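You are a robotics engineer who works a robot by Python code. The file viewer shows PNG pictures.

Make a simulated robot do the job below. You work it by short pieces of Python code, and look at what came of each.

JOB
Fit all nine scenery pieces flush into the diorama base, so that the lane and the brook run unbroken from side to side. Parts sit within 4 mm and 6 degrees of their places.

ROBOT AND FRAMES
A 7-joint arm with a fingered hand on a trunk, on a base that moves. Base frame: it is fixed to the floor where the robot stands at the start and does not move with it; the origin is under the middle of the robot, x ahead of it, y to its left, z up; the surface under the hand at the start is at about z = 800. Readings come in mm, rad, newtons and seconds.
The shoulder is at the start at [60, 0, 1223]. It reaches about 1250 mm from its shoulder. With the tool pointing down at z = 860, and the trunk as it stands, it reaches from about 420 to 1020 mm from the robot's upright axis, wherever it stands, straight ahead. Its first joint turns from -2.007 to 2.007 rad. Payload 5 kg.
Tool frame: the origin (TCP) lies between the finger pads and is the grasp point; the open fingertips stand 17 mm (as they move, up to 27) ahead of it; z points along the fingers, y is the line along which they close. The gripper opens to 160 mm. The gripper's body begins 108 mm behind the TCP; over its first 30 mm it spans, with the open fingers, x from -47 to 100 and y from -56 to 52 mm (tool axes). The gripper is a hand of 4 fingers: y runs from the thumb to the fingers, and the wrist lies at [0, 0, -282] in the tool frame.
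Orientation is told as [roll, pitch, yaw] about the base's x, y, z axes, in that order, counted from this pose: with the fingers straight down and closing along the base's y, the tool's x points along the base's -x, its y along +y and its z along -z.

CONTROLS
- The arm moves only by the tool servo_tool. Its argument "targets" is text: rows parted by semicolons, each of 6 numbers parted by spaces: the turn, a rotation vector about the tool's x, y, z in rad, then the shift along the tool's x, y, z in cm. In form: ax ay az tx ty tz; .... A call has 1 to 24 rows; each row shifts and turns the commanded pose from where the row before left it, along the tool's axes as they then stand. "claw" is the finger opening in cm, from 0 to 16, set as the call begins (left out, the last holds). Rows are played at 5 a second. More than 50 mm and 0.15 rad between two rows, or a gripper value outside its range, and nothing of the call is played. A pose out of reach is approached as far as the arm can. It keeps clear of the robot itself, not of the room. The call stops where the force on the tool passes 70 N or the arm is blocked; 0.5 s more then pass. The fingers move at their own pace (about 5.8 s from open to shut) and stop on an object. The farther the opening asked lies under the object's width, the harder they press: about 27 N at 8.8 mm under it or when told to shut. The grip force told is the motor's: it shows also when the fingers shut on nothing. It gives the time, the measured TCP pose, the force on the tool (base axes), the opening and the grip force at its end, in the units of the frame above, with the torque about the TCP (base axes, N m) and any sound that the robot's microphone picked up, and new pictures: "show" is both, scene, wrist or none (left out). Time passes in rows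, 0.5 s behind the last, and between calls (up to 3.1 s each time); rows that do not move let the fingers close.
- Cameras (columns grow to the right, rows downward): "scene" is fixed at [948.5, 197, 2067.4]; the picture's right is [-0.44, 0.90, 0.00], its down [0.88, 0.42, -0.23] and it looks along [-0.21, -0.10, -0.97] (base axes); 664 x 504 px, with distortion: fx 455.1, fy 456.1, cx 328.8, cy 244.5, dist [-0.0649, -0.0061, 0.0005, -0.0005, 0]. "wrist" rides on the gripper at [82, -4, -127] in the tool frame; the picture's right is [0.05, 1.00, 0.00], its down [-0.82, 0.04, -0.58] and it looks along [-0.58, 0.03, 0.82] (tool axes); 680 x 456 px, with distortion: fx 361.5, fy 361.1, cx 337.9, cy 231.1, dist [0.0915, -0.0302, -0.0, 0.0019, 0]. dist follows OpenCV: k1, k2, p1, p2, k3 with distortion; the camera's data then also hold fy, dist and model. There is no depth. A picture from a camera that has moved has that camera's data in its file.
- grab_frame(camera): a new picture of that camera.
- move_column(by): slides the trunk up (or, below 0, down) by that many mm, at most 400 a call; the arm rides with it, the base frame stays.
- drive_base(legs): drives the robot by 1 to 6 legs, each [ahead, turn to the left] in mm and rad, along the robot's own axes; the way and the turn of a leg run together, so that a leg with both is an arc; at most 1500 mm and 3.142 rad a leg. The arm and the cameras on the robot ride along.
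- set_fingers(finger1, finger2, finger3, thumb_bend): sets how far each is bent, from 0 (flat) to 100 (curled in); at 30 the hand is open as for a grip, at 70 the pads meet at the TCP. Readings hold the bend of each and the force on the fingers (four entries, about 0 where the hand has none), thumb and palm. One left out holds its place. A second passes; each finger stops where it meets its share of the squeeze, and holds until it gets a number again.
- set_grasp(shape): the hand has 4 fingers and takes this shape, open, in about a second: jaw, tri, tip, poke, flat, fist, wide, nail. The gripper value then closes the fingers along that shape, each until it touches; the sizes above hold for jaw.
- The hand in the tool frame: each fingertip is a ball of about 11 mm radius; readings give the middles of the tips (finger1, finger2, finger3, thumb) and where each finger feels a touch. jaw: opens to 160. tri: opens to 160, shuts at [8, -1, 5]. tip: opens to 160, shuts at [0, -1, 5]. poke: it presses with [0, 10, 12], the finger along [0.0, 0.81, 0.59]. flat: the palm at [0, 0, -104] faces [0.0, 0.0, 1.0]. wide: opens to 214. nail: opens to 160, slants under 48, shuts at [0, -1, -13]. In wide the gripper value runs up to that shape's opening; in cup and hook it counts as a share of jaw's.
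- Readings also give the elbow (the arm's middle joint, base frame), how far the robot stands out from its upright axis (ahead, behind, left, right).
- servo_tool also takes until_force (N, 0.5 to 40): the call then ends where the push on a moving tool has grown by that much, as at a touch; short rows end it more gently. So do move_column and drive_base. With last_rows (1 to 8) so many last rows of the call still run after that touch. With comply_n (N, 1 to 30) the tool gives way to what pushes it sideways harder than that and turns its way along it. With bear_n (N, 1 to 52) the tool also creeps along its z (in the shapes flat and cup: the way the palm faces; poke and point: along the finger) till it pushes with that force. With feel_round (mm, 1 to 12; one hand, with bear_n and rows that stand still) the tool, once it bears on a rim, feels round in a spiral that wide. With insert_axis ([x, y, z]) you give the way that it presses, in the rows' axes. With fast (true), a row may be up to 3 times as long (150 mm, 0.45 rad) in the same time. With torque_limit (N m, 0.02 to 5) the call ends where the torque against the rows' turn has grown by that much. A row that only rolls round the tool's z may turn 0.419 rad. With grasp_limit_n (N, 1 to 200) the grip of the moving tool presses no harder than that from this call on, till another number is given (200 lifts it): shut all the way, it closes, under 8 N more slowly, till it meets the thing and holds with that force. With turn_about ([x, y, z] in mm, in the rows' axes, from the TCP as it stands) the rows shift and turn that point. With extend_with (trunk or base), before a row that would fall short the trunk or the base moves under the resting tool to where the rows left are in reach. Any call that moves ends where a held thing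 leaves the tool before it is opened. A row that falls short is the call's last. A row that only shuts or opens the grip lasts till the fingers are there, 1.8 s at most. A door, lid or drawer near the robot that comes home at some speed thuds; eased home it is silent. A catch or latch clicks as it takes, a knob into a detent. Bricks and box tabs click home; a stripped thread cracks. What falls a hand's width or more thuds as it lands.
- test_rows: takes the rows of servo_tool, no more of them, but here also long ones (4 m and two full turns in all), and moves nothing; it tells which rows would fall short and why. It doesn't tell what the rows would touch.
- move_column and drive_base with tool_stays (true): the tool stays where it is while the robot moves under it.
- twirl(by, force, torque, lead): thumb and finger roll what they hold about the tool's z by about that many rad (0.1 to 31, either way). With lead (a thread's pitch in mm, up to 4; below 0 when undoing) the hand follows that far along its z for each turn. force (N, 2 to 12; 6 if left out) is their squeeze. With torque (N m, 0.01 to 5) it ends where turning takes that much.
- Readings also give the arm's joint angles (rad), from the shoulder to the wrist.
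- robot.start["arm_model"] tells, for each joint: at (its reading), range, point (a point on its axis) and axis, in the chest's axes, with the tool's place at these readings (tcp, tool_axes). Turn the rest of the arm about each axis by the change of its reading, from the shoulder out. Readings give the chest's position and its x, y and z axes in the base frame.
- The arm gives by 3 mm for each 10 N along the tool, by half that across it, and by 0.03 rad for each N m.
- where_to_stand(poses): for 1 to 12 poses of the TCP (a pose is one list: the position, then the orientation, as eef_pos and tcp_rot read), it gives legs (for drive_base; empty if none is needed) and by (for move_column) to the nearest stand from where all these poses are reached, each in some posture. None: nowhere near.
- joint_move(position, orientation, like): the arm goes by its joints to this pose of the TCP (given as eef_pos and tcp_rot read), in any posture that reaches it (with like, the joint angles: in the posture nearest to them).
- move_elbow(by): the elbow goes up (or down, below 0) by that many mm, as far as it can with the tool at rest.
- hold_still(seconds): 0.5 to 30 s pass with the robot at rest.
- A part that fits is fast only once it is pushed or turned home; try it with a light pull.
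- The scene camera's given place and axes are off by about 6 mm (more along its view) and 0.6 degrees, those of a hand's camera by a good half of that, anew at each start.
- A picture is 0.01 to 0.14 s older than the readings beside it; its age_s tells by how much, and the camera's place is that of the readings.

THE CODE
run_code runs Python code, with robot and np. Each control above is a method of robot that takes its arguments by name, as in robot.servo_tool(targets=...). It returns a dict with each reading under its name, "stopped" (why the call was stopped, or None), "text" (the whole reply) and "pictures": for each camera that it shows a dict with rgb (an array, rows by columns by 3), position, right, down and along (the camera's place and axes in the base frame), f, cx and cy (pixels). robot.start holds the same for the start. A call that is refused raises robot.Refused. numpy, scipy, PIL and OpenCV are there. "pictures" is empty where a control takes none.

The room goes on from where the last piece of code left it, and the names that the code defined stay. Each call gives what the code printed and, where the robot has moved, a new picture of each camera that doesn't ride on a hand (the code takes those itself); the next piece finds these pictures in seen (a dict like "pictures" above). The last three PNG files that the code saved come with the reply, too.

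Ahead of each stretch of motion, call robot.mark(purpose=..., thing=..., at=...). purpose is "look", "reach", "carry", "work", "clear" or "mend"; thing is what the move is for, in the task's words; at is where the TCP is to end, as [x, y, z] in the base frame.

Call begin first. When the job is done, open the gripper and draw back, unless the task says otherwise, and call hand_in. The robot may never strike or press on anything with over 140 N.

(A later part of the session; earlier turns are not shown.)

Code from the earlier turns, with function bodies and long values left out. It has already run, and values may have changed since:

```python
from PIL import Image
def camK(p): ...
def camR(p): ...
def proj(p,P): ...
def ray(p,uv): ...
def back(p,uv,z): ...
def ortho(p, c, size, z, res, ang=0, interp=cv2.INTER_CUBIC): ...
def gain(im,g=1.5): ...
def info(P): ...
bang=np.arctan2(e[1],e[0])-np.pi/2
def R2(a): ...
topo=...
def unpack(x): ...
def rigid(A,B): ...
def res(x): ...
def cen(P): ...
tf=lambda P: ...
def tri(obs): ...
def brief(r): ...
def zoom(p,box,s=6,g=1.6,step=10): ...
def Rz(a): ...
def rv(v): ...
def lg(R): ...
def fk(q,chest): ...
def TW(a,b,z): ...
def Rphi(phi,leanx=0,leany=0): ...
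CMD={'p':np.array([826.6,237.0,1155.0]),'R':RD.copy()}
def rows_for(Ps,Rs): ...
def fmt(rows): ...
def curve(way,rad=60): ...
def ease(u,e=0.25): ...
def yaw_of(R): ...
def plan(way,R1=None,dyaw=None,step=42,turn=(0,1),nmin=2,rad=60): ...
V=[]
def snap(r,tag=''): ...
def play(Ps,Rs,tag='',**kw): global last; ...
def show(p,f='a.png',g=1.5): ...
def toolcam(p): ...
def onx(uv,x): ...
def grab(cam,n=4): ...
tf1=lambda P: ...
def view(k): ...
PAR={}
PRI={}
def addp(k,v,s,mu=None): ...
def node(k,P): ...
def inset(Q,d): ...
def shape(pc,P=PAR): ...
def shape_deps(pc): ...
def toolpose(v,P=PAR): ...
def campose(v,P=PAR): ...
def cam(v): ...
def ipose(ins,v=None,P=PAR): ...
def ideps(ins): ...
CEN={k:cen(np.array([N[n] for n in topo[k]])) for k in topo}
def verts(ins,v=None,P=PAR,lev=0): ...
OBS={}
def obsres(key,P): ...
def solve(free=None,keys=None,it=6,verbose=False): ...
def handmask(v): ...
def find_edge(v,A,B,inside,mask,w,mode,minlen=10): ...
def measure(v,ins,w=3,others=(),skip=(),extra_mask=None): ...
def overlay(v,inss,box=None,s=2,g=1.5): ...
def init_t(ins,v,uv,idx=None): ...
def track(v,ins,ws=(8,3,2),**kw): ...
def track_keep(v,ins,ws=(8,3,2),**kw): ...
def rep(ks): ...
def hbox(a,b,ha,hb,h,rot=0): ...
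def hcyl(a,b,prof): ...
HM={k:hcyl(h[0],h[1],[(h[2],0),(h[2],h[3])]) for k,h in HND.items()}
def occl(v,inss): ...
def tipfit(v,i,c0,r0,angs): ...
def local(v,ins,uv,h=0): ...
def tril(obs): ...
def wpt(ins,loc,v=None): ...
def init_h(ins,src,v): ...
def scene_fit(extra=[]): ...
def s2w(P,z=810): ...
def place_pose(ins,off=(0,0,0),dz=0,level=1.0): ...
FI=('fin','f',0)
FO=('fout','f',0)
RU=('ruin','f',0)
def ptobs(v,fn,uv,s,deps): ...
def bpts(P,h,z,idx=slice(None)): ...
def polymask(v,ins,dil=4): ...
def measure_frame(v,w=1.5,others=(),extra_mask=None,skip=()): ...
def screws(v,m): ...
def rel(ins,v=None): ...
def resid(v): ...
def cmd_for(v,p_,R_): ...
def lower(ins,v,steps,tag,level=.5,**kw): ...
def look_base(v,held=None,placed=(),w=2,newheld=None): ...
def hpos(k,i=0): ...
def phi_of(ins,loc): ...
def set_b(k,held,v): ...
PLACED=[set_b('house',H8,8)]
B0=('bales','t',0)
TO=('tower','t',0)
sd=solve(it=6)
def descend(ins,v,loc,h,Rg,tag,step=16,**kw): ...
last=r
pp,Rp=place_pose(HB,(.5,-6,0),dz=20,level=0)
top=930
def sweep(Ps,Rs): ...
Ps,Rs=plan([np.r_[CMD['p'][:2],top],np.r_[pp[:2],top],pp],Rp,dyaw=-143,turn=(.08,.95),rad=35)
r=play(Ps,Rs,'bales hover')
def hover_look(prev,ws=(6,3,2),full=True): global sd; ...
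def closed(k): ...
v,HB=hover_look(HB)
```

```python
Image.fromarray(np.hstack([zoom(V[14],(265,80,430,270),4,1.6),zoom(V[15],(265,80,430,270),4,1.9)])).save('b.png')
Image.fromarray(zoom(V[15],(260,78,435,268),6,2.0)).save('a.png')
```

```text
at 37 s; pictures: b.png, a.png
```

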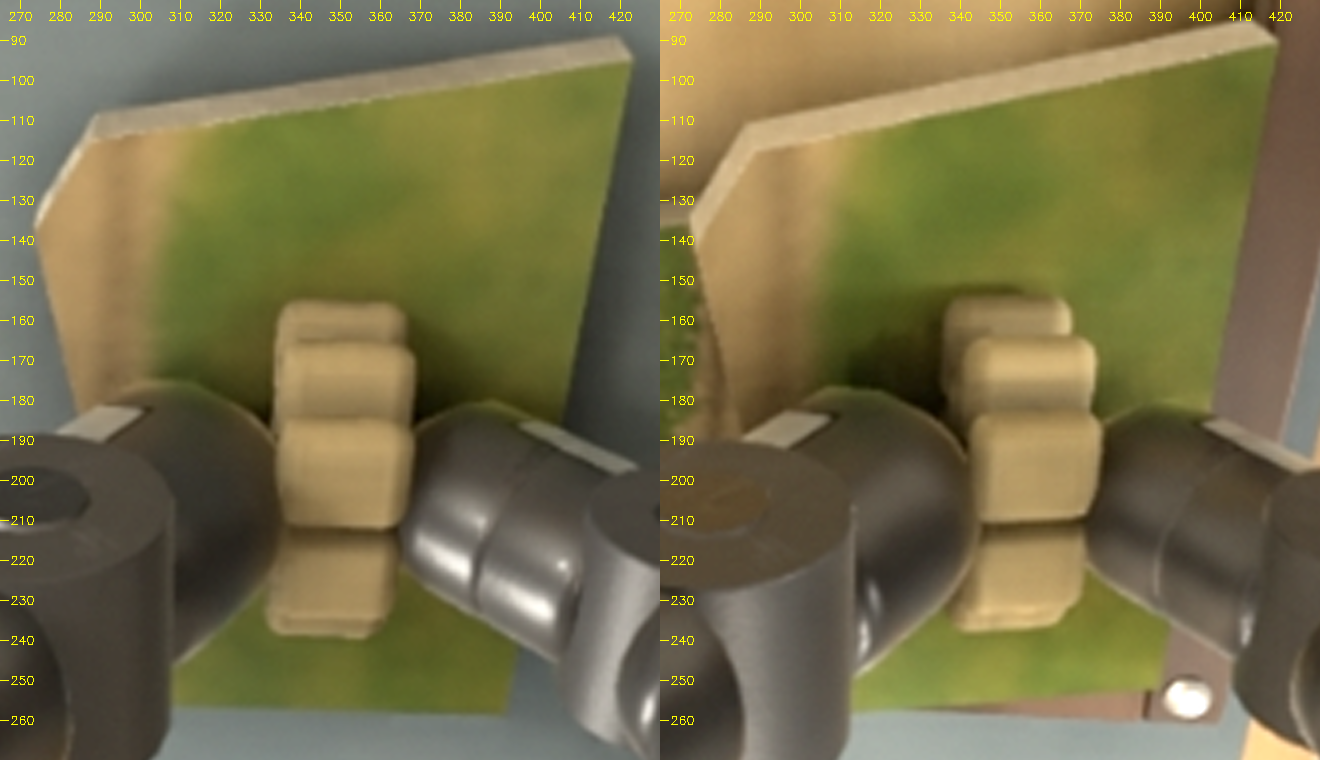

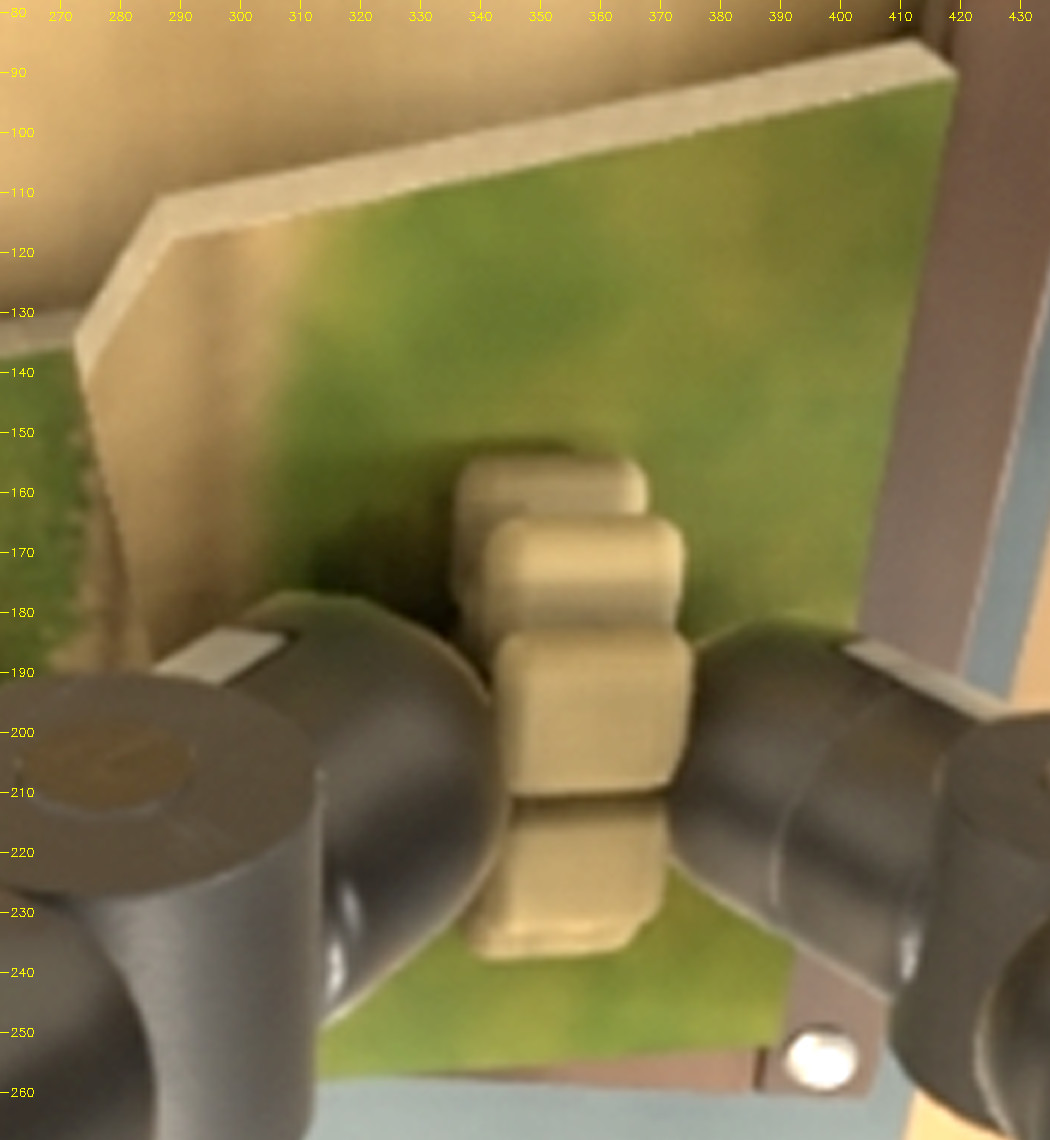

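```python
def hand_pts(v,H,top={},bot={},extra=[],s=.5):
    def fn(P):
        t,R=ipose(H,v,P)
        return np.array([verts(H,v,P)[i] for i in top]+[verts(H,v,P,1)[i] for i in bot]+[t+R@np.array(l) for l,u in extra])
    f=ptobs(v,fn,list(top.values())+list(bot.values())+[u for l,u in extra],s,[H,'th']+shape_deps(H[0]))
    PRI[H]=(PRI[H][0],np.array([5,8,3,.2,.2,.2])); OBS[(v,H)]=[]; solve([H],[],it=10); return f
f=hand_pts(15,HB,{1:(274.5,141),2:(288.5,118),3:(419.5,90.5),4:(389,252)},{1:(272.5,134.5),2:(286,110.7),3:(412.5,84.3)},[((-63.5,89.8,16.2),(359,210.5))])
track(15,HB,(1.5,)); OBS[(15,FI)]=[]
sd=solve(it=5); print(f(PAR).round(1)); resid(15); rep([HB,('v',15)]); print(rel(HB,15).round(2))
Image.fromarray(overlay(15,[HB,FI,FO,RU]+PLACED,(150,0,490,280),4,1.9)).save('a.png')
```

```text
[-1.8  2.2 -0.  -0.1  0.4 -0.3  0.6  0.2 -0.6 -0.5  0.8  0.4 -1.2  0.9 -4.2 -1.3]
   ('bales', 'h', 15) [0, 1, 2, 3, 4] [-0.  -0.4 -0.9  0.3  0.6 -0.   0.9 -0.3 -0.6  0.5]
   ('fout', 'f', 0) [0] [-0.  -0.3]
   ('ruin', 'f', 0) [3, 4] [-0.1 -0.1 -0.2  0.6]
   ('house', 'b', 0) [2] [0.2 0.1]
('bales', 'h', 15) [-0.0277  4.2204 21.2141 -0.2093 -0.005  -1.5748] +- [0.3039 0.2471 0.4639 0.0068 0.0039 0.0029]
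('v', 15) [ 0.2117 -0.3067 -0.4904 -0.0002  0.0001  0.    ] +- [0.2986 0.3451 0.2901 0.0012 0.0012 0.001 ]
[  0.64  -6.53  18.79   0.37 -11.76  -0.12]
at 37 s; pictures: a.png
```

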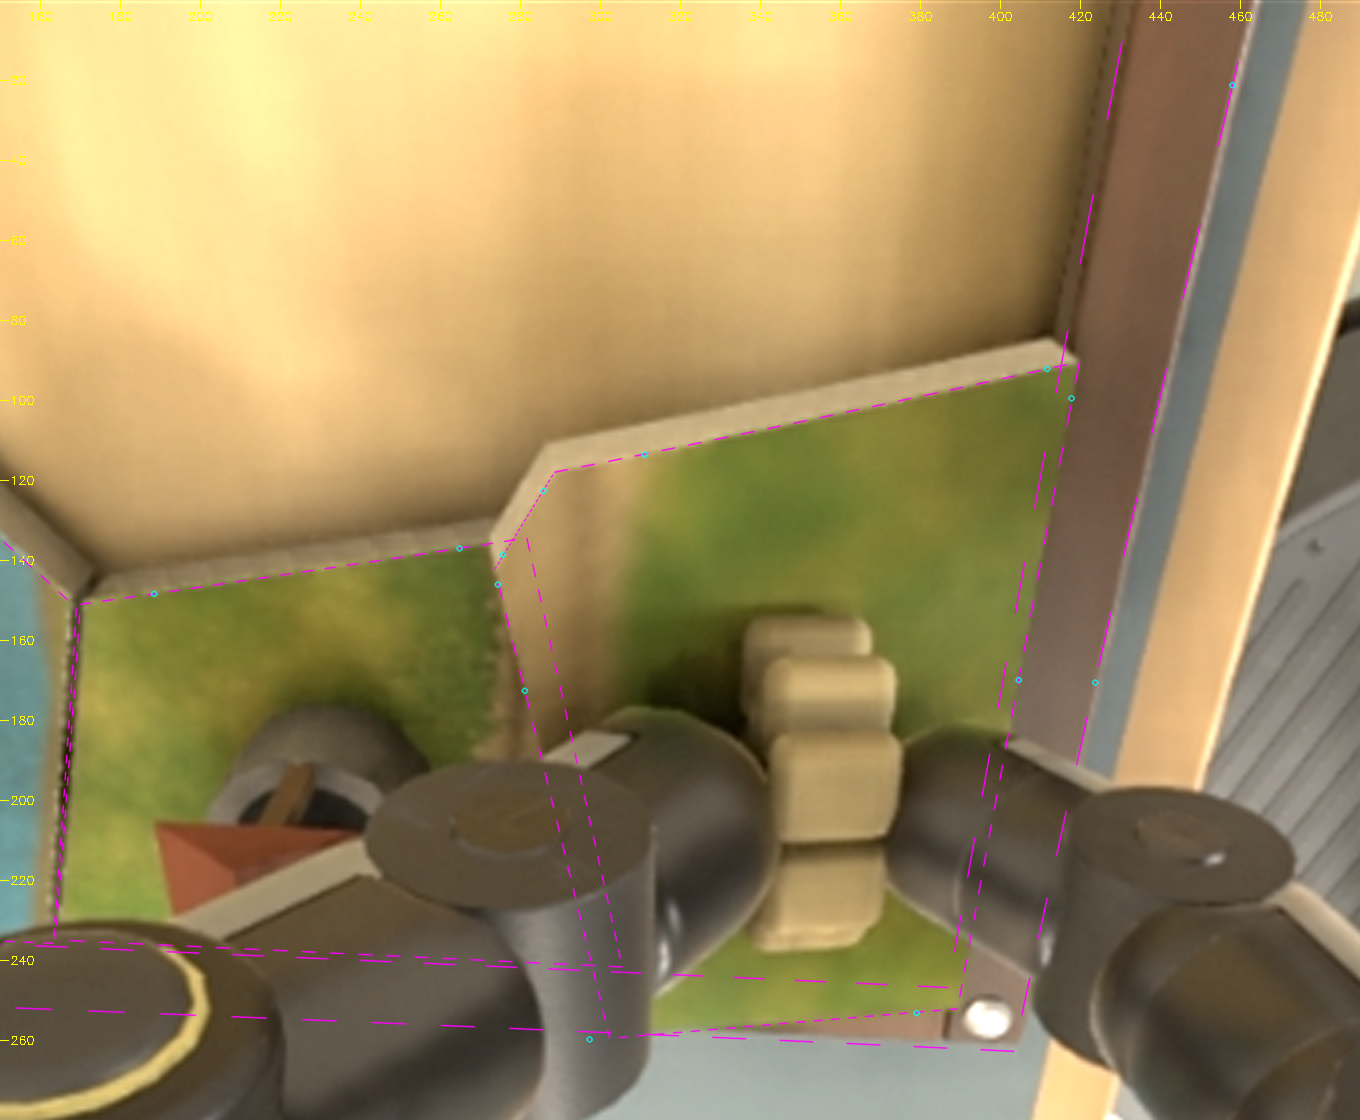

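```python
p=V[15]; print('t dip',onx((278,205),13),onx((241,208),13),'t pip',onx((161,254),16),onx((105,275),16))
p=V[14]; print('t dip',onx((272.5,204),13),onx((236,207),13),'t pip',onx((159,254),16))
def flat(H,**kw):
    G=(H[0],'h','flat'); x=PAR[H].copy(); x[3:5]=0
    for k,v_ in kw.items(): x['xyz'.index(k)]=v_
    addp(G,x,1); return G
G=flat(HB,z=20.6)
r=lower(G,15,[(1,-11,0,17),(1.3,-15,0,13),(1.3,-15,0,9),(1.3,-15,0,5.5),(1.3,-15,0,3),(1.3,-15,0,1),(1.3,-15,0,-.8)],'bales down',until_force=6); print(r['finger forces'],r['fingertips'],r.get('touch'))
v=len(V)-1
Image.fromarray(overlay(v,[G,FI,RU]+PLACED)).save('a.png')
```

```text
t dip [ 13.  -21.9 -15.6] [ 13.  -34.3 -18.8] t pip [ 16.  -48.9 -48.9] [ 16.  -58.8 -57.8]
t dip [ 13.  -23.9 -15.1] [ 13.  -36.2 -18.3] t pip [ 16.  -49.4 -49. ]
(picture still changing)
(picture still changing)
(picture still changing)
V16 bales down tcp [ 674.6 -188.4  845.8] -cmd [0.9 0.2 2.2] rot(mrad) [ 2.4  0.5 -1.2] F [-1.8, -0.2, -0.7] w 75.8 1.8 j7 1.318 stop stopped in row 7: the force on the tool changed by as much as was asked; the commanded pose now lies on the row's line, as far along as the tool got
clock: 39.6
eef_pos: [673.8, -188.5, 845.1]
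tcp_rot: [-0.002, 0.0, 1.942]
force: [-1.8, -0.2, -0.7]
ft_torque: [0.0, 0.0, -0.04]
grip_width: 75.8
finger_force: 1.8
shape: fingers
bend: [42.0, 67.0, 42.0, 69.0]
finger forces: [0.0, 2.7, 0.0, 0.0, 0.7, 0.0]
fingertips: [[30.6, 67.3, 7.4], [0.0, 16.4, 7.5], [-30.4, 67.8, 7.0], [0.5, -18.1, 5.2]]
touch: [-, [1.0, 9.4, 10.7], -, [-0.2, -7.4, 4.5]]
joint angles: [-0.243, 0.913, -0.73, 2.166, 1.255, 0.593, 1.318]
elbow: [596.4, 72.5, 1506.3]
joints allow a turn about the tool's z of: [1.745, -6.283]
trunk travel left (down, up): [-578.0, 412.0]
robot x, y, heading: [128.7, 0.1, -0.002]
stands out: [617.0, 310.0, 350.0, 350.0]
chest position: [130.3, 0.5, 1222.6]
chest axes: [[1.0, -0.0002, 0.0], [0.0002, 1.0, 0.0], [0.0, 0.0, 1.0]]
stopped in row 7: the force on the tool changed by as much as was asked; the commanded pose now lies on the row's line, as far along as the tool got
[0.0, 2.7, 0.0, 0.0, 0.7, 0.0] [[30.6, 67.3, 7.4], [0.0, 16.4, 7.5], [-30.4, 67.8, 7.0], [0.5, -18.1, 5.2]] [None, [1.0, 9.4, 10.7], None, [-0.2, -7.4, 4.5]]
at 40 s; pictures: scene, a.png
```

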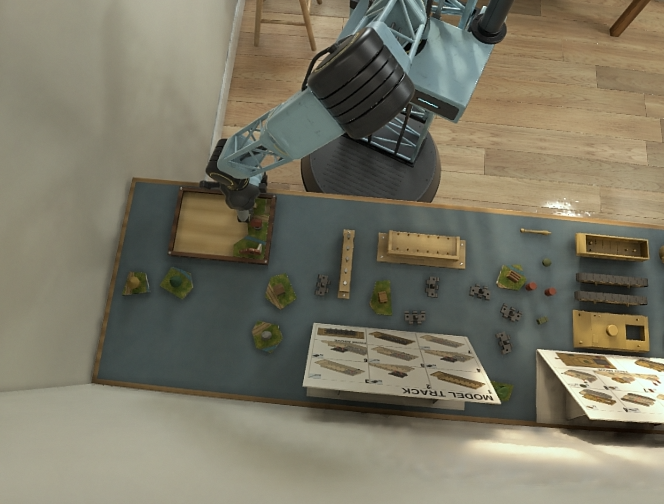

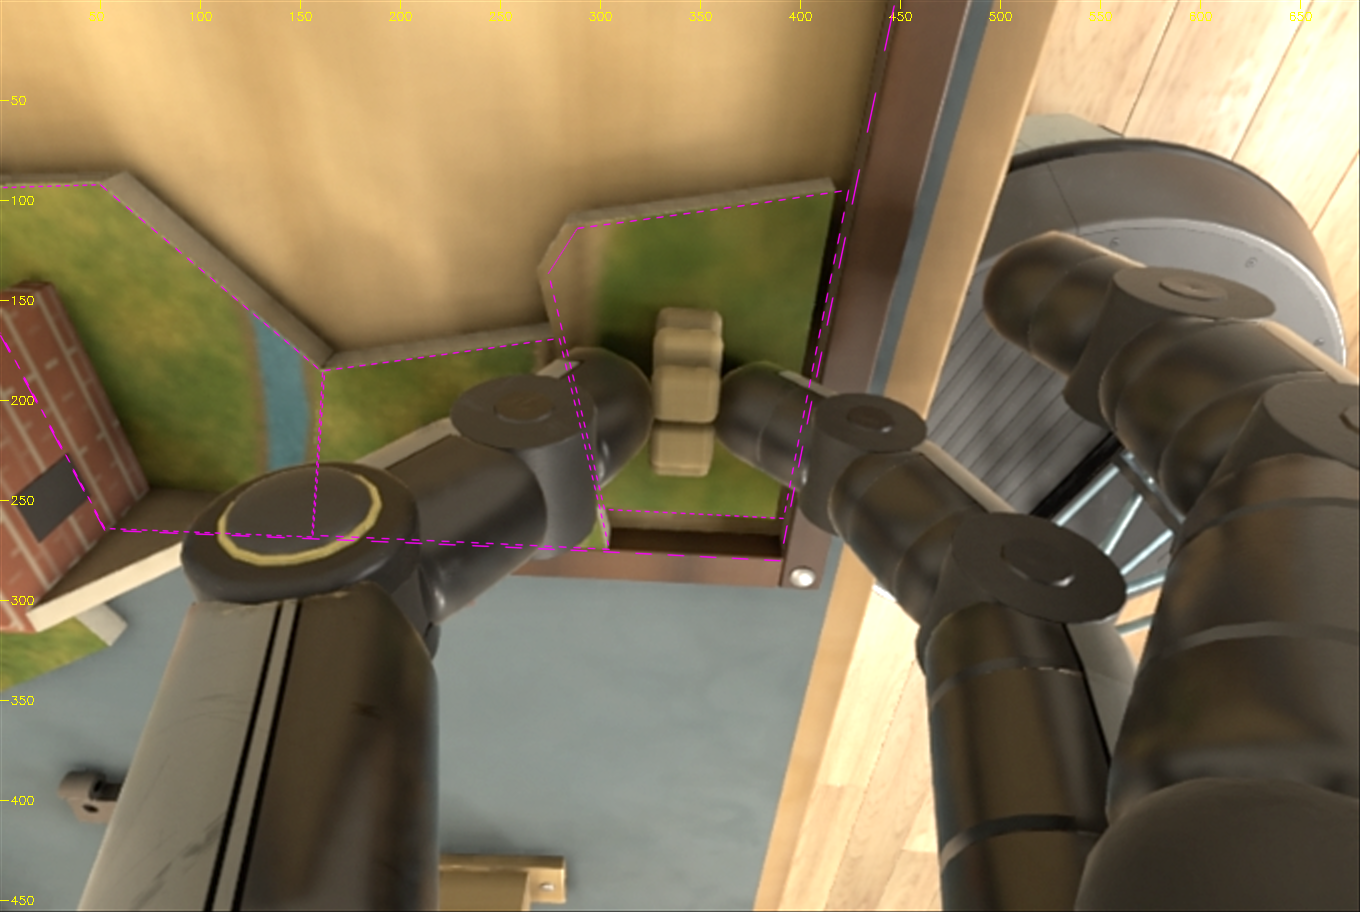

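```python
def play(Ps,Rs,tag='',**kw):
    global last
    n=len(Ps); k=int(np.ceil(n/24)); idx=np.array_split(np.arange(n),k)
    for ii in idx:
        pre=[CMD['p'].copy()]+[np.array(Ps[i]) for i in ii]; off=(V[-1]['pt']-V[-1]['cmd'][0])*.6
        rows=rows_for([Ps[i] for i in ii],[Rs[i] for i in ii])
        r=robot.servo_tool(targets=fmt(rows),**kw); last=r; kw.pop('claw',None)
        CMD['p']=np.array(Ps[ii[-1]],float); CMD['R']=Rs[ii[-1]]
        if r['stopped']:
            import re; m=re.search(r'row (\d+)',r['stopped']); j=int(m.group(1)) if m else len(ii)
            a,b=pre[j-1],pre[j]; d=b-a; u=np.clip((np.array(r['eef_pos'])-off-a)@d/max(d@d,1e-6),0,1)
            CMD['p']=a+u*d; CMD['R']=Rs[ii[j-1]]
        p=snap(r,tag)
        if r['stopped']: print(r['text']); break
    return r
CMD['p']=V[16]['cmd'][0]+[0,0,1.7]; CMD['R']=V[16]['cmd'][1]; V[16]['cmd']=(CMD['p'].copy(),CMD['R'].copy())
G=flat(HB,y=2.2,z=21.5); v,HB2=hover_look(G,(4,2))
G=flat(HB2,y=-.8)
x=rel(HB2,v); print(x)
r=lower(G,v,[(x[0]+.5,-14,0,0.2),(1.5,-12.5,0,.4),(1.0,-10,0,.4),(.8,-8,0,.4),(.6,-6.5,0,.4)],'bales slide',claw=1.0); print(r['finger forces'],r['fingertips'],r.get('touch'),r['shape'],r['bend'])
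v,HB3=hover_look(G,(6,3,2))
```

```text
('bales', 'h', 16) [0, 2, 3, 4] [ 2.  -0.6 -0.4  0.1 -0.7  1.2 -0.1 -0.4]
   ('fin', 'f', 0) [0, 1] [-4.1 -2.6 -0.2 -0.3]
   ('fout', 'f', 0) [0, 1] [ 0.  -0.7  0.7  0.6]
   ('ruin', 'f', 0) [3, 4] [ 0.8  0.3 -0.   0.4]
   ('house', 'b', 0) [2, 3] [ 0.3 -2.3  5.4  5.7]
   screws [1] [-1.2  0.1]
in hand [-0.038  1.78  20.824  0.04   0.011 -1.562] ins [0.21]
rel [  4.28 -14.83   0.49  -0.49   2.08   0.58]
house [ 0.15 -0.26 -0.26]; [  4.27715172 -14.82661521   0.48688497  -0.49317807   2.08087712   0.58331082]
V17 bales slide tcp [ 665.8 -181.   845. ] -cmd [ 0.8  2.  -0.1] rot(mrad) [ 2.1  7.3 -1.3] F [-0.3, 0.3, -0.2] w 9.8 0.0 j7 1.325 stop None
[0.1, 0.5, 0.0, 0.0, 0.6, 0.0] [[30.5, 117.4, -7.8], [0.5, 17.2, 6.5], [-29.7, 116.8, -8.7], [0.3, -18.9, 5.0]] [None, [-0.5, 6.8, 6.6], None, [0.8, -8.2, 5.1]] tip [8.0, 67.0, 8.0, 68.0]
   ('bales', 'h', 17) [0, 3, 4] [ 0.3 -0.  -0.1  0.3  0.  -0.1]
   ('fin', 'f', 0) [0, 1] [-3.7 -1.9 -0.6 -0.3]
   ('fout', 'f', 0) [0, 1] [ 0.5  0.6 -0.4  0.3]
   ('ruin', 'f', 0) [3, 4] [ 0.   0.5 -0.4  0.1]
   ('house', 'b', 0) [2] [ 0.6 -0.9]
in hand [ 0.899  0.904 22.931 -0.011 -0.019 -1.564] ins [0.2]
rel [-0.55 -6.96 -1.99  1.17 -0.33 -0.07]
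house [ 0.19 -0.25 -0.21];
at 41 s; pictures: scene, a.png
```

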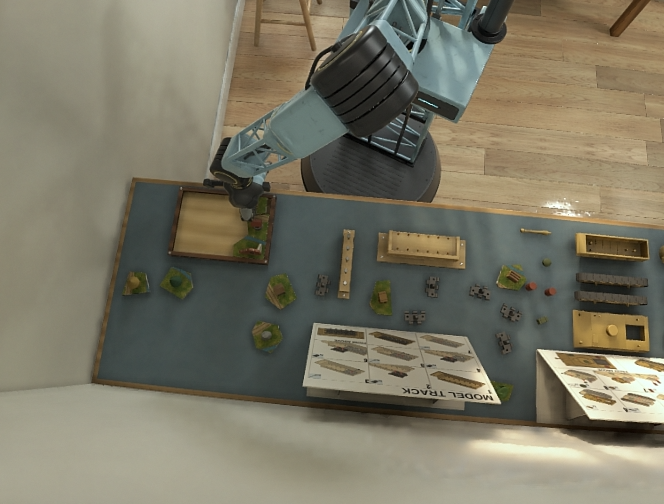

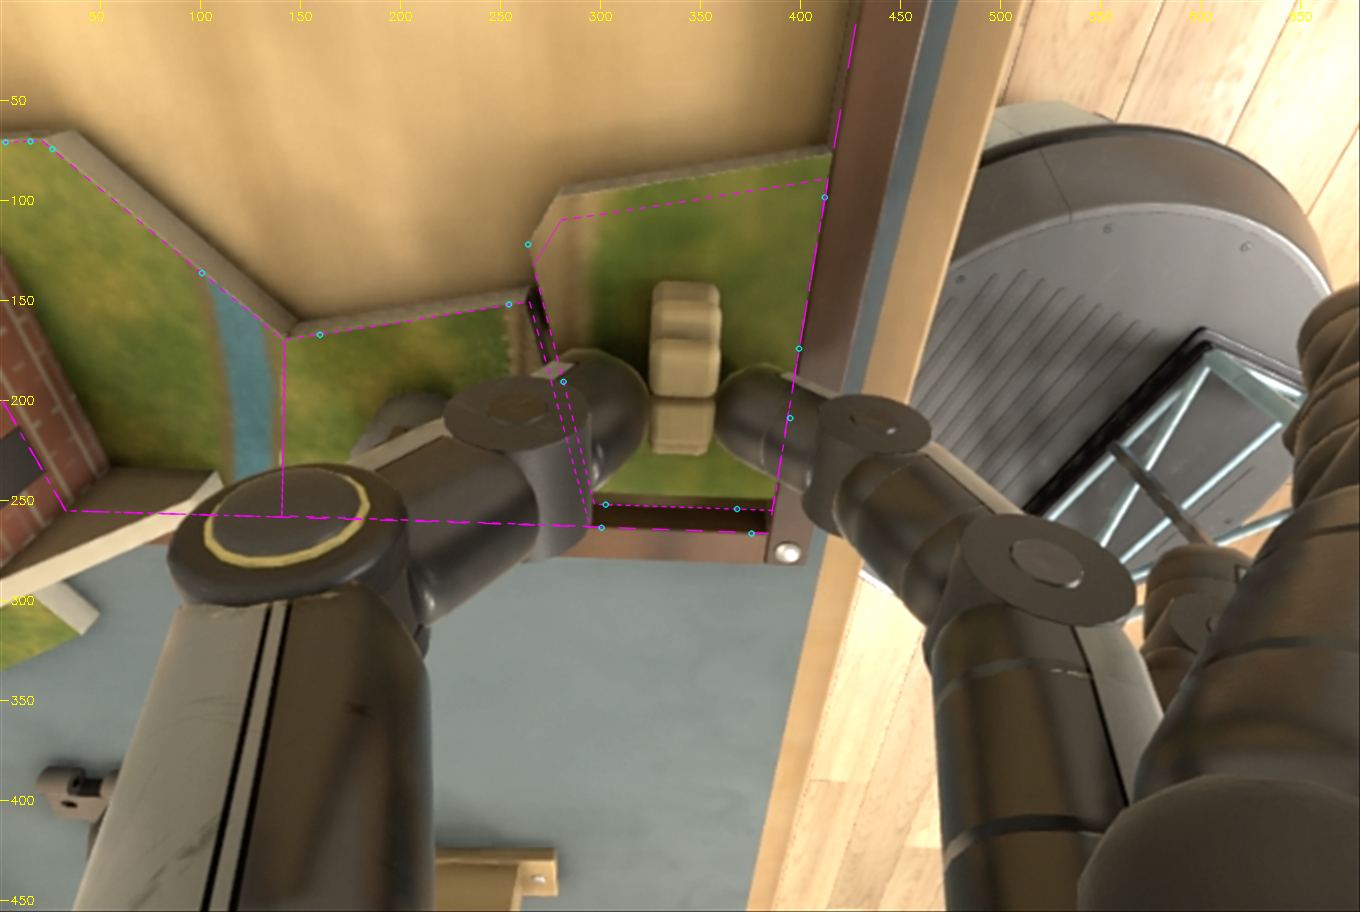

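```python
for k in [(16,FI),(17,FI),(16,PLACED[0]),(16,HB2),(17,HB3)]: OBS[k]=[]
def new_b(ins):
    n=(ins[0],'b',ins[2]+1); addp(n,PAR[ins],np.array([5,5,.04])); PLACED[PLACED.index(ins)]=n; return n
o=PLACED[0]; n=new_b(o); OBS[(17,n)]=OBS.pop((17,o))
BB=('bales','b','tmp'); addp(BB,[0,-13,0],np.array([5,5,.04])); track(17,BB,(5,2),skip=(3,)); print(rel(BB).round(2)); resid(17)
G=('bales','h','flat'); init_h(G,BB,17); print(PAR[G].round(3))
robot.mark(purpose='work',thing='scenery piece with the sandbags',at=place_pose(G)[0].round().tolist())
r=play([CMD['p']],[CMD['R']],'firm',claw=0,grasp_limit_n=12); print(r['finger forces'],r['fingertips'],r['bend'])
v=len(V)-1; look_base(v,G,PLACED); OBS[(v,FI)]=[]
B2_=('bales','b','tmp2'); addp(B2_,PAR[BB],np.array([5,5,.04])); track(v,B2_,(5,2),skip=(3,)); print(rel(B2_).round(2)); resid(v)
Image.fromarray(overlay(v,[B2_,FI,RU]+PLACED)).save('a.png')
```

```text
[ -0.28 -11.7    0.     0.     0.     0.04]
   ('fout', 'f', 0) [0, 1] [ 0.5  0.6 -0.4  0.3]
   ('ruin', 'f', 0) [3, 4] [ 0.   0.5 -0.4  0.1]
   ('house', 'b', 1) [2] [ 0.6 -0.9]
   ('bales', 'b', 'tmp') [0, 2, 4] [-0.4  0.3  0.7 -0.1  0.1  1. ]
[ 5.633  0.607 20.936 -0.006  0.001 -1.562]
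V18 firm tcp [ 665.9 -181.1  845. ] -cmd [ 0.9  1.9 -0.1] rot(mrad) [ 2.1  7.1 -1.4] F [-0.3, -0.7, 0.9] w 9.9 12.2 j7 1.323 stop None
[0.0, 10.4, 0.0, 0.0, 10.5, 0.1] [[29.7, 106.0, -0.7], [-1.0, 15.1, 5.5], [-29.4, 107.6, -2.0], [-1.1, -17.4, 3.5]] [17.0, 68.0, 17.0, 68.0]
[  0.35 -11.35   0.     0.     0.     0.15]
   ('fout', 'f', 0) [0, 1] [ 0.4  0.8  0.3 -0.2]
   ('ruin', 'f', 0) [3, 4] [ 0.1  0.3 -0.4  0.1]
   ('bales', 'b', 'tmp2') [0, 2, 4] [-0.9  1.3 -0.4 -1.  -1.7 -6.2]
at 42 s; pictures: scene, a.png
```

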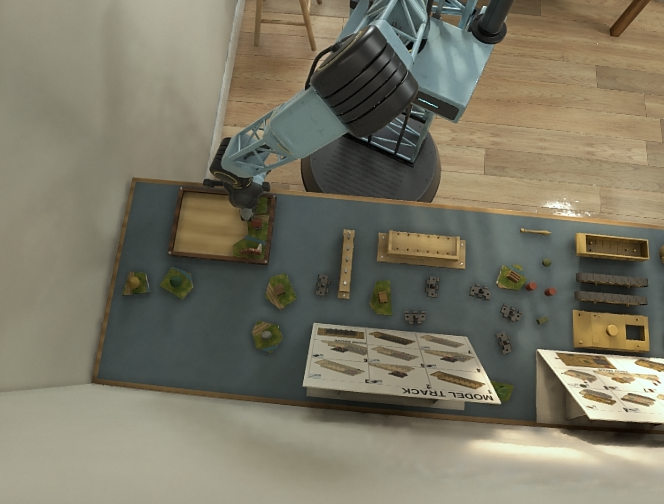

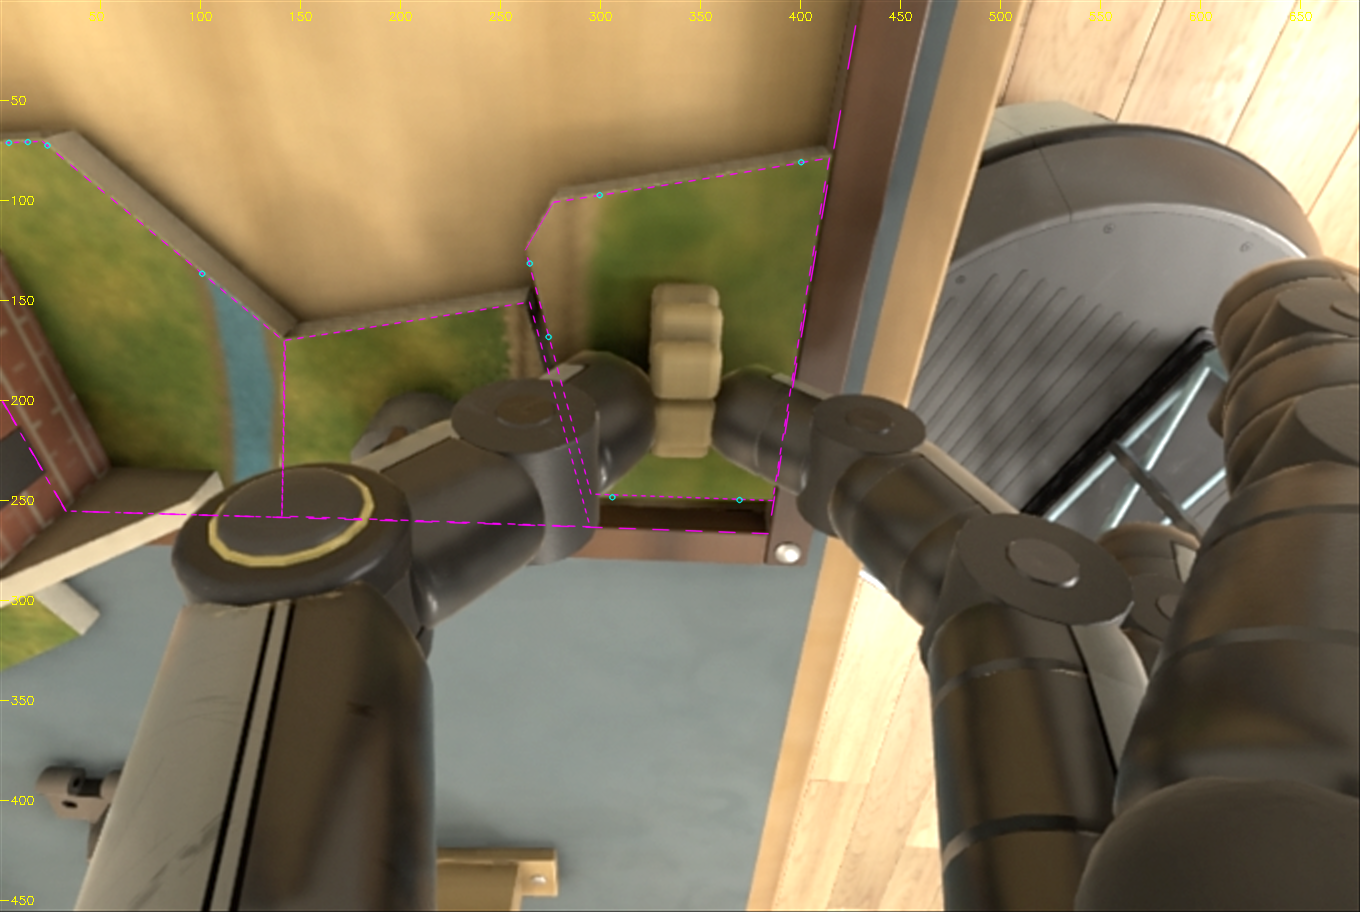

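```python
OBS[(18,B2_)]=[]
def BV(a,b,z=0): return np.r_[R2(PAR['base'][2])@[a,b],z]
p0=CMD['p'].copy()
r=play([p0+BV(-.1,d) for d in (2,5,8,10.3,11.6,12.4)],[CMD['R']]*6,'bales home',until_force=4); print(r['finger forces'],r['fingertips'],r['bend'])
v=len(V)-1; look_base(v,G,PLACED); OBS[(v,FI)]=[]
BP=('bales','b',0); addp(BP,[0,0,0],np.array([5,5,.04])); track(v,BP,(4,2),skip=(0,3,4)); print(rel(BP).round(2)); resid(v)
Image.fromarray(zoom(V[v],(100,50,460,290),4,1.8)).save('a.png')
```

```text
V19 bales home tcp [ 660.9 -171.5  845.2] -cmd [0.5 0.  0. ] rot(mrad) [ 2.8  4.3 -0.8] F [0.7, -0.6, -0.4] w 9.9 12.1 j7 1.321 stop None
[0.0, 10.3, 0.0, 0.0, 10.7, 0.0] [[29.9, 96.8, 4.3], [-1.0, 15.1, 5.5], [-29.5, 94.4, 4.1], [-1.1, -17.4, 3.5]] [26.0, 68.0, 27.0, 68.0]
[-1.02  0.91  0.    0.    0.    0.47]
   ('fout', 'f', 0) [0, 1] [ 0.1 -1.1  0.1 -0.4]
   ('ruin', 'f', 0) [0, 4] [ 0.5  1.3 -0.9 -0.8]
   ('bales', 'b', 0) [2] [ 0. -0.]
at 44 s; pictures: scene, a.png
```

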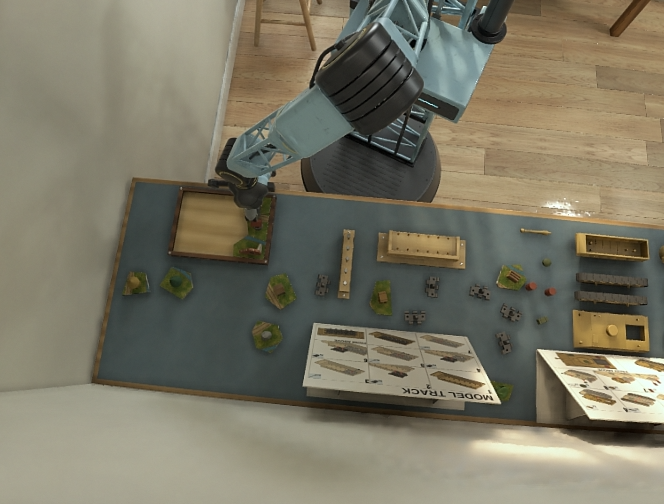

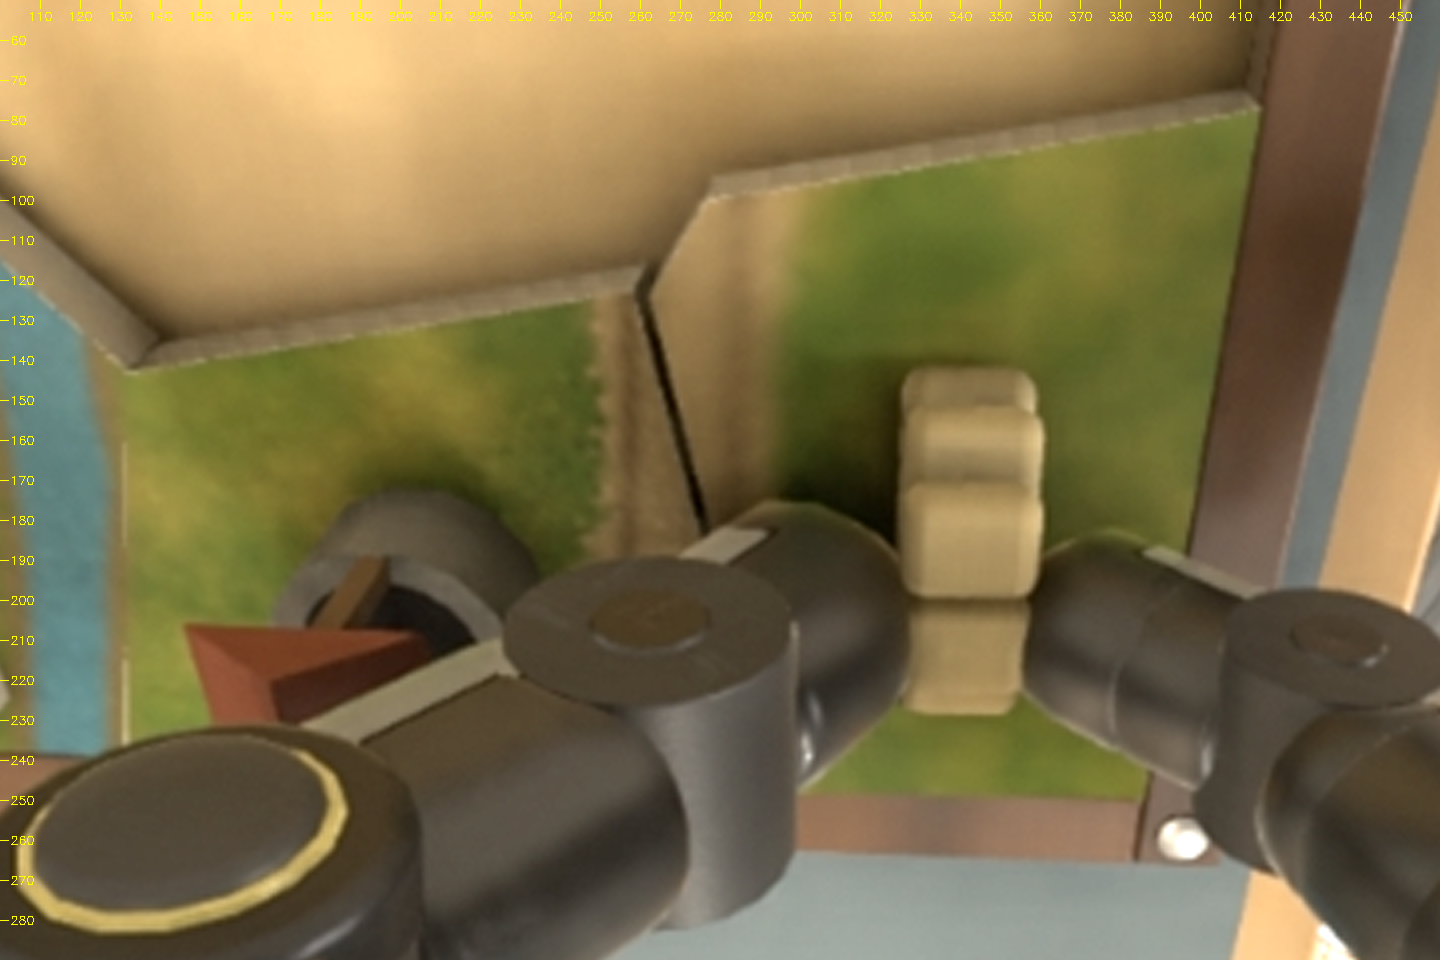

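```python
addp(BP,[-.2,.1,0],np.array([.4,.6,.004])); PLACED.append(BP)
def release(w,thing,up=45):
    robot.mark(purpose='clear',thing=thing,at=(CMD['p']+[0,0,up]).round().tolist())
    p0=CMD['p'].copy(); return play([p0],[CMD['R']],'release',claw=w)
r=release(2.3,'scenery piece with the sandbags'); print(r['finger forces'],r['fingertips'],r['bend'])
Image.fromarray(zoom(V[-1],(100,50,460,290),4,1.8)).save('b.png')
if max(r['finger forces'])<.5:
    Rg=Rphi(phi_of(TO,0)); g=hpos('tower'); hov=g+[0,0,76]-Rg@[0,-1,0]
    p0=CMD['p'].copy(); r=play([p0+[0,0,z] for z in (4,14,30,50)],[CMD['R']]*4,'up')
    robot.mark(purpose='reach',thing='scenery piece with the sentry box',at=(g+[0,0,24]).round().tolist())
    Ps,Rs=plan([np.r_[p0[:2],935],np.r_[hov[:2],935],hov],Rg,dyaw=119,turn=(.05,1),rad=40)
    r=play(Ps,Rs,'over tower',claw=4.0); print(r['bend'])
    v=len(V)-1; HM['tower']=hbox(*CEN['tower'],15,15,43); track_keep(v,TO,(6,2)); sd=solve(it=4); resid(v)
    Image.fromarray(overlay(v,[TO,FI,RU]+PLACED)).save('a.png')
```

```text
V20 release tcp [ 660.8 -171.4  845.3] -cmd [0.4 0.1 0.2] rot(mrad) [ 3.2  4.7 -1. ] F [0.7, 0.8, 0.4] w 24.4 0.0 j7 1.321 stop None
[0.0, 0.0, 0.0, 0.0, 0.0, 0.0] [[30.3, 124.8, -14.4], [-0.3, 22.3, 5.9], [-30.6, 123.8, -12.7], [0.9, -25.2, 3.2]] [2.0, 64.0, 3.0, 64.0]
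V21 up tcp [ 660.3 -169.9  895.3] -cmd [-0.1  1.6  0.1] rot(mrad) [ 1.7  4.2 -1.1] F [0.5, -0.3, -0.4] w 24.2 0.0 j7 1.424 stop None
V22 over tower tcp [850.4  -2.8 885.9] -cmd [ 0.6  1.1 -0. ] rot(mrad) [-4.4  2.7 -1.2] F [0.2, 0.5, 0.2] w 40.3 0.0 j7 0.229 stop None
[1.0, 60.0, 2.0, 60.0]
   ('tower', 't', 0) [0, 1, 2, 3, 4] [-1.5 -0.   0.4  0.1 -0.5 -1.   0.4 -0.6  0.4  0.1]
at 51 s; pictures: scene, b.png, a.png
```

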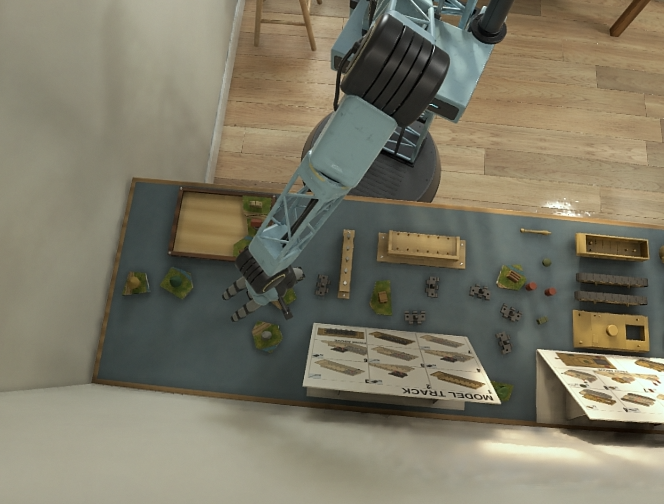

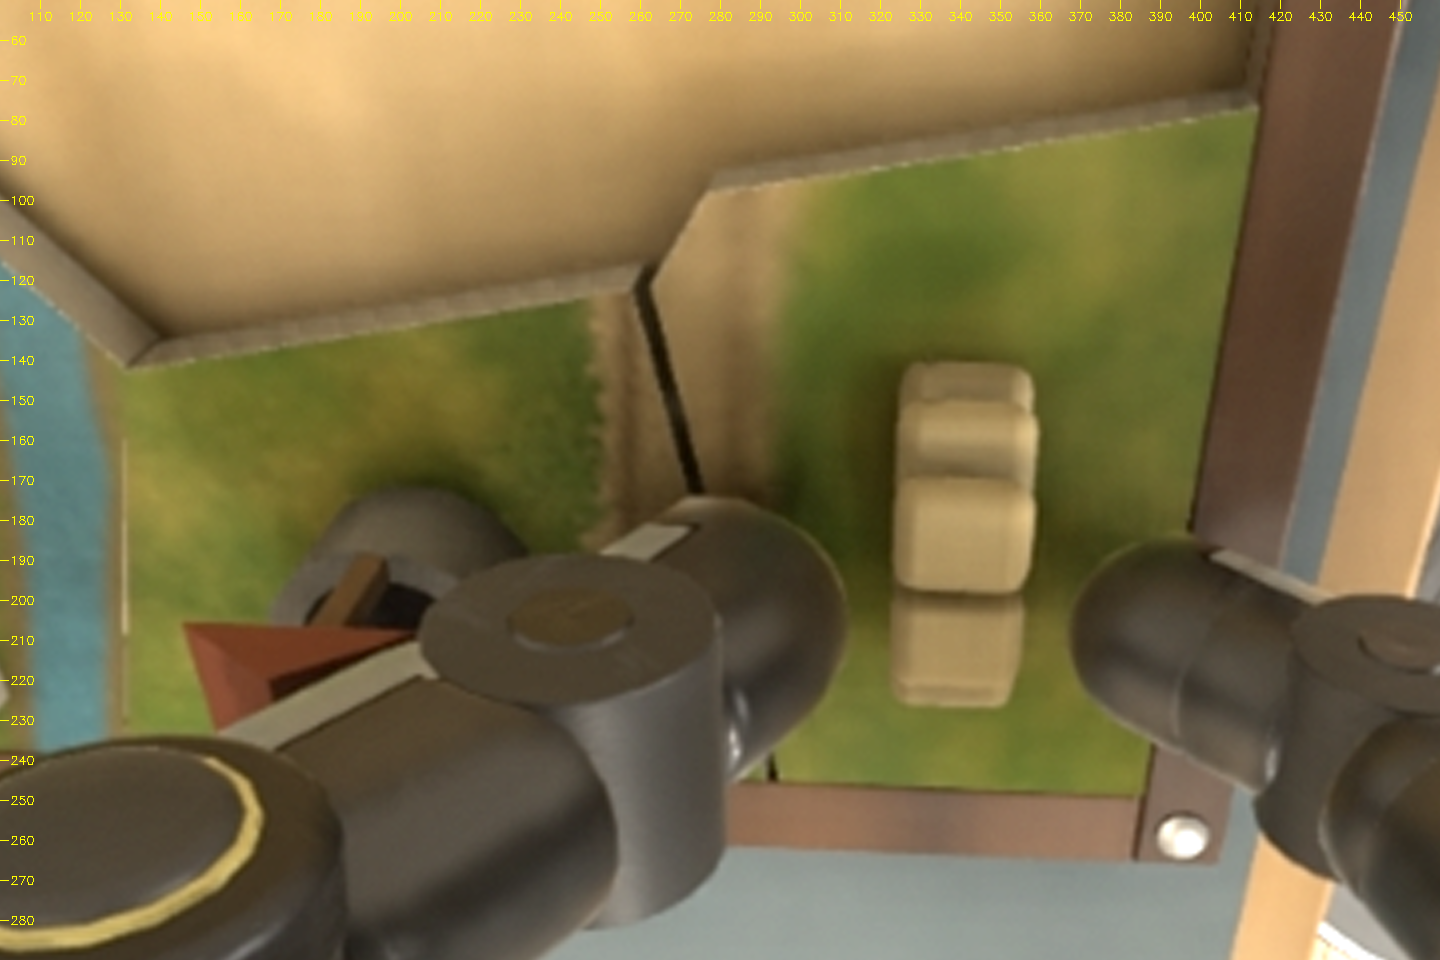

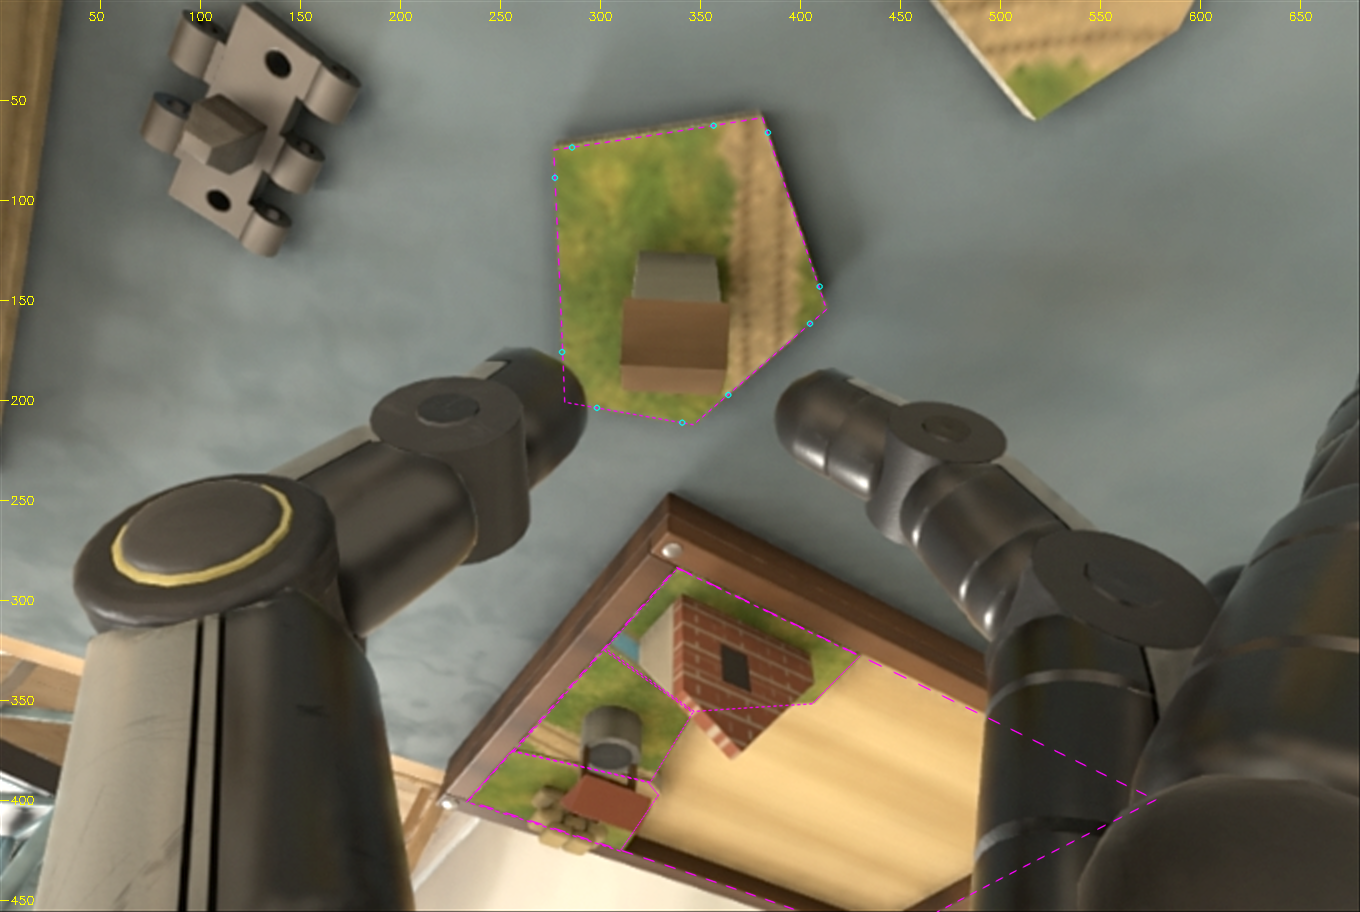

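```python
print(local(22,TO,[(320,126),(358,127)]).round(1),CEN['tower'])
for v in (20,21):
    look_base(v,None,PLACED); OBS[(v,FI)]=[o for o in OBS[(v,FI)] if o[0]!=0]
    for ins in PLACED: measure(v,ins,2.5,PLACED+[RU],skip=closed(ins[0]))
    measure(v,RU,2,PLACED,skip=closed('ruin'))
OBS[(19,BP)]=[]; look_base(22,None,PLACED); measure(22,RU,2,PLACED,skip=closed('ruin')); sd=solve(it=5); resid(21); resid(22)
r=descend(TO,22,CEN['tower'],24,Rphi(phi_of(TO,0)),'at tower'); v0=len(V)-1
track_keep(v0,TO,(4,2)); solve([('v',v0)],[(v0,TO)],it=4); resid(v0)
def grip(src,v0,w,tag,lim=12):
    H=(src[0],'h','g%d'%v0); init_h(H,src,v0); print('before',PAR[H].round(3))
    r=play([CMD['p']],[CMD['R']],tag,claw=w,grasp_limit_n=lim); print(r['finger forces'],r['fingertips'],r['bend'],r.get('touch'))
    v=len(V)-1; track(v,H,(7,3,2)); print('after',PAR[H].round(3)); resid(v)
    Image.fromarray(overlay(v,[H])).save('a.png'); return H
if not r['stopped'] and len(OBS[(v0,TO)])>=3 and np.abs(obsres((v0,TO),PAR)).mean()<2: HT=grip(TO,v0,1.2,'grip tower')
```

```text
[[-66.3  19.3   0. ]
 [-44.8  19.9   0. ]] [-55.80295061   8.65111421]
   ('fin', 'f', 0) [1] [-1.8 -1.6]
   ('fout', 'f', 0) [0, 1] [-0.1  0.4  0.1  1.8]
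   ('ruin', 'f', 0) [3, 4] [ 0.6 -0.  -0.2 -0.2]
   ('house', 'b', 1) [2] [0.4 0.3]
   ('bales', 'b', 0) [2] [-0.1  0.4]
   ('tower', 't', 0) [0, 1, 2, 3, 4] [-1.8  0.   0.4  0.1 -0.4 -0.7  0.4 -0.4  0.2 -0. ]
   ('fin', 'f', 0) [0, 1, 2] [ 0.1 -0.8  1.   1.1  1.3 -3.5]
   ('fout', 'f', 0) [0, 1, 2] [ 0.2  1.1 -1.1 -1.2 -0.9 -0.6]
   ('ruin', 'f', 0) [3] [-1.4 -0.7]
   screws [1, 2] [4.4 0.2 2.4 1. ]
V23 at tower tcp [850.2  -3.4 834.6] -cmd [1.3 1.1 0.1] rot(mrad) [-4.  -2.7  4.1] F [0.6, -0.1, 0.2] w 40.3 0.1 j7 0.173 stop None
   ('tower', 't', 0) [0, 1, 2, 3, 4] [-0.7  0.3 -0.7 -0.3 -0.3 -0.2 -0.9 -0.1 -0.4  0.2]
before [ 0.365 -1.059 24.112 -0.004 -0.004  1.564]
V24 grip tower tcp [850.2  -3.3 834.6] -cmd [1.3 1.3 0.1] rot(mrad) [-4.2 -3.2  4.2] F [-1.3, -0.5, 0.4] w 19.5 12.4 j7 0.173 stop None
[0.0, 9.8, 0.1, 0.0, 10.0, 0.0] [[29.7, 109.3, -2.4], [0.1, 18.9, 5.2], [-30.2, 109.8, -3.4], [0.8, -20.5, 4.1]] [15.0, 66.0, 14.0, 65.0] [None, [-0.3, 11.6, 5.2], None, [-0.3, -10.9, 4.0]]
after [ 0.254  0.    23.668 -0.004 -0.007  1.567]
   ('tower', 'h', 'g23') [0, 1, 2, 4] [-0.1  0.   0.   0.  -0.  -0.2 -0.3  0.2]
at 54 s; pictures: scene, a.png
```

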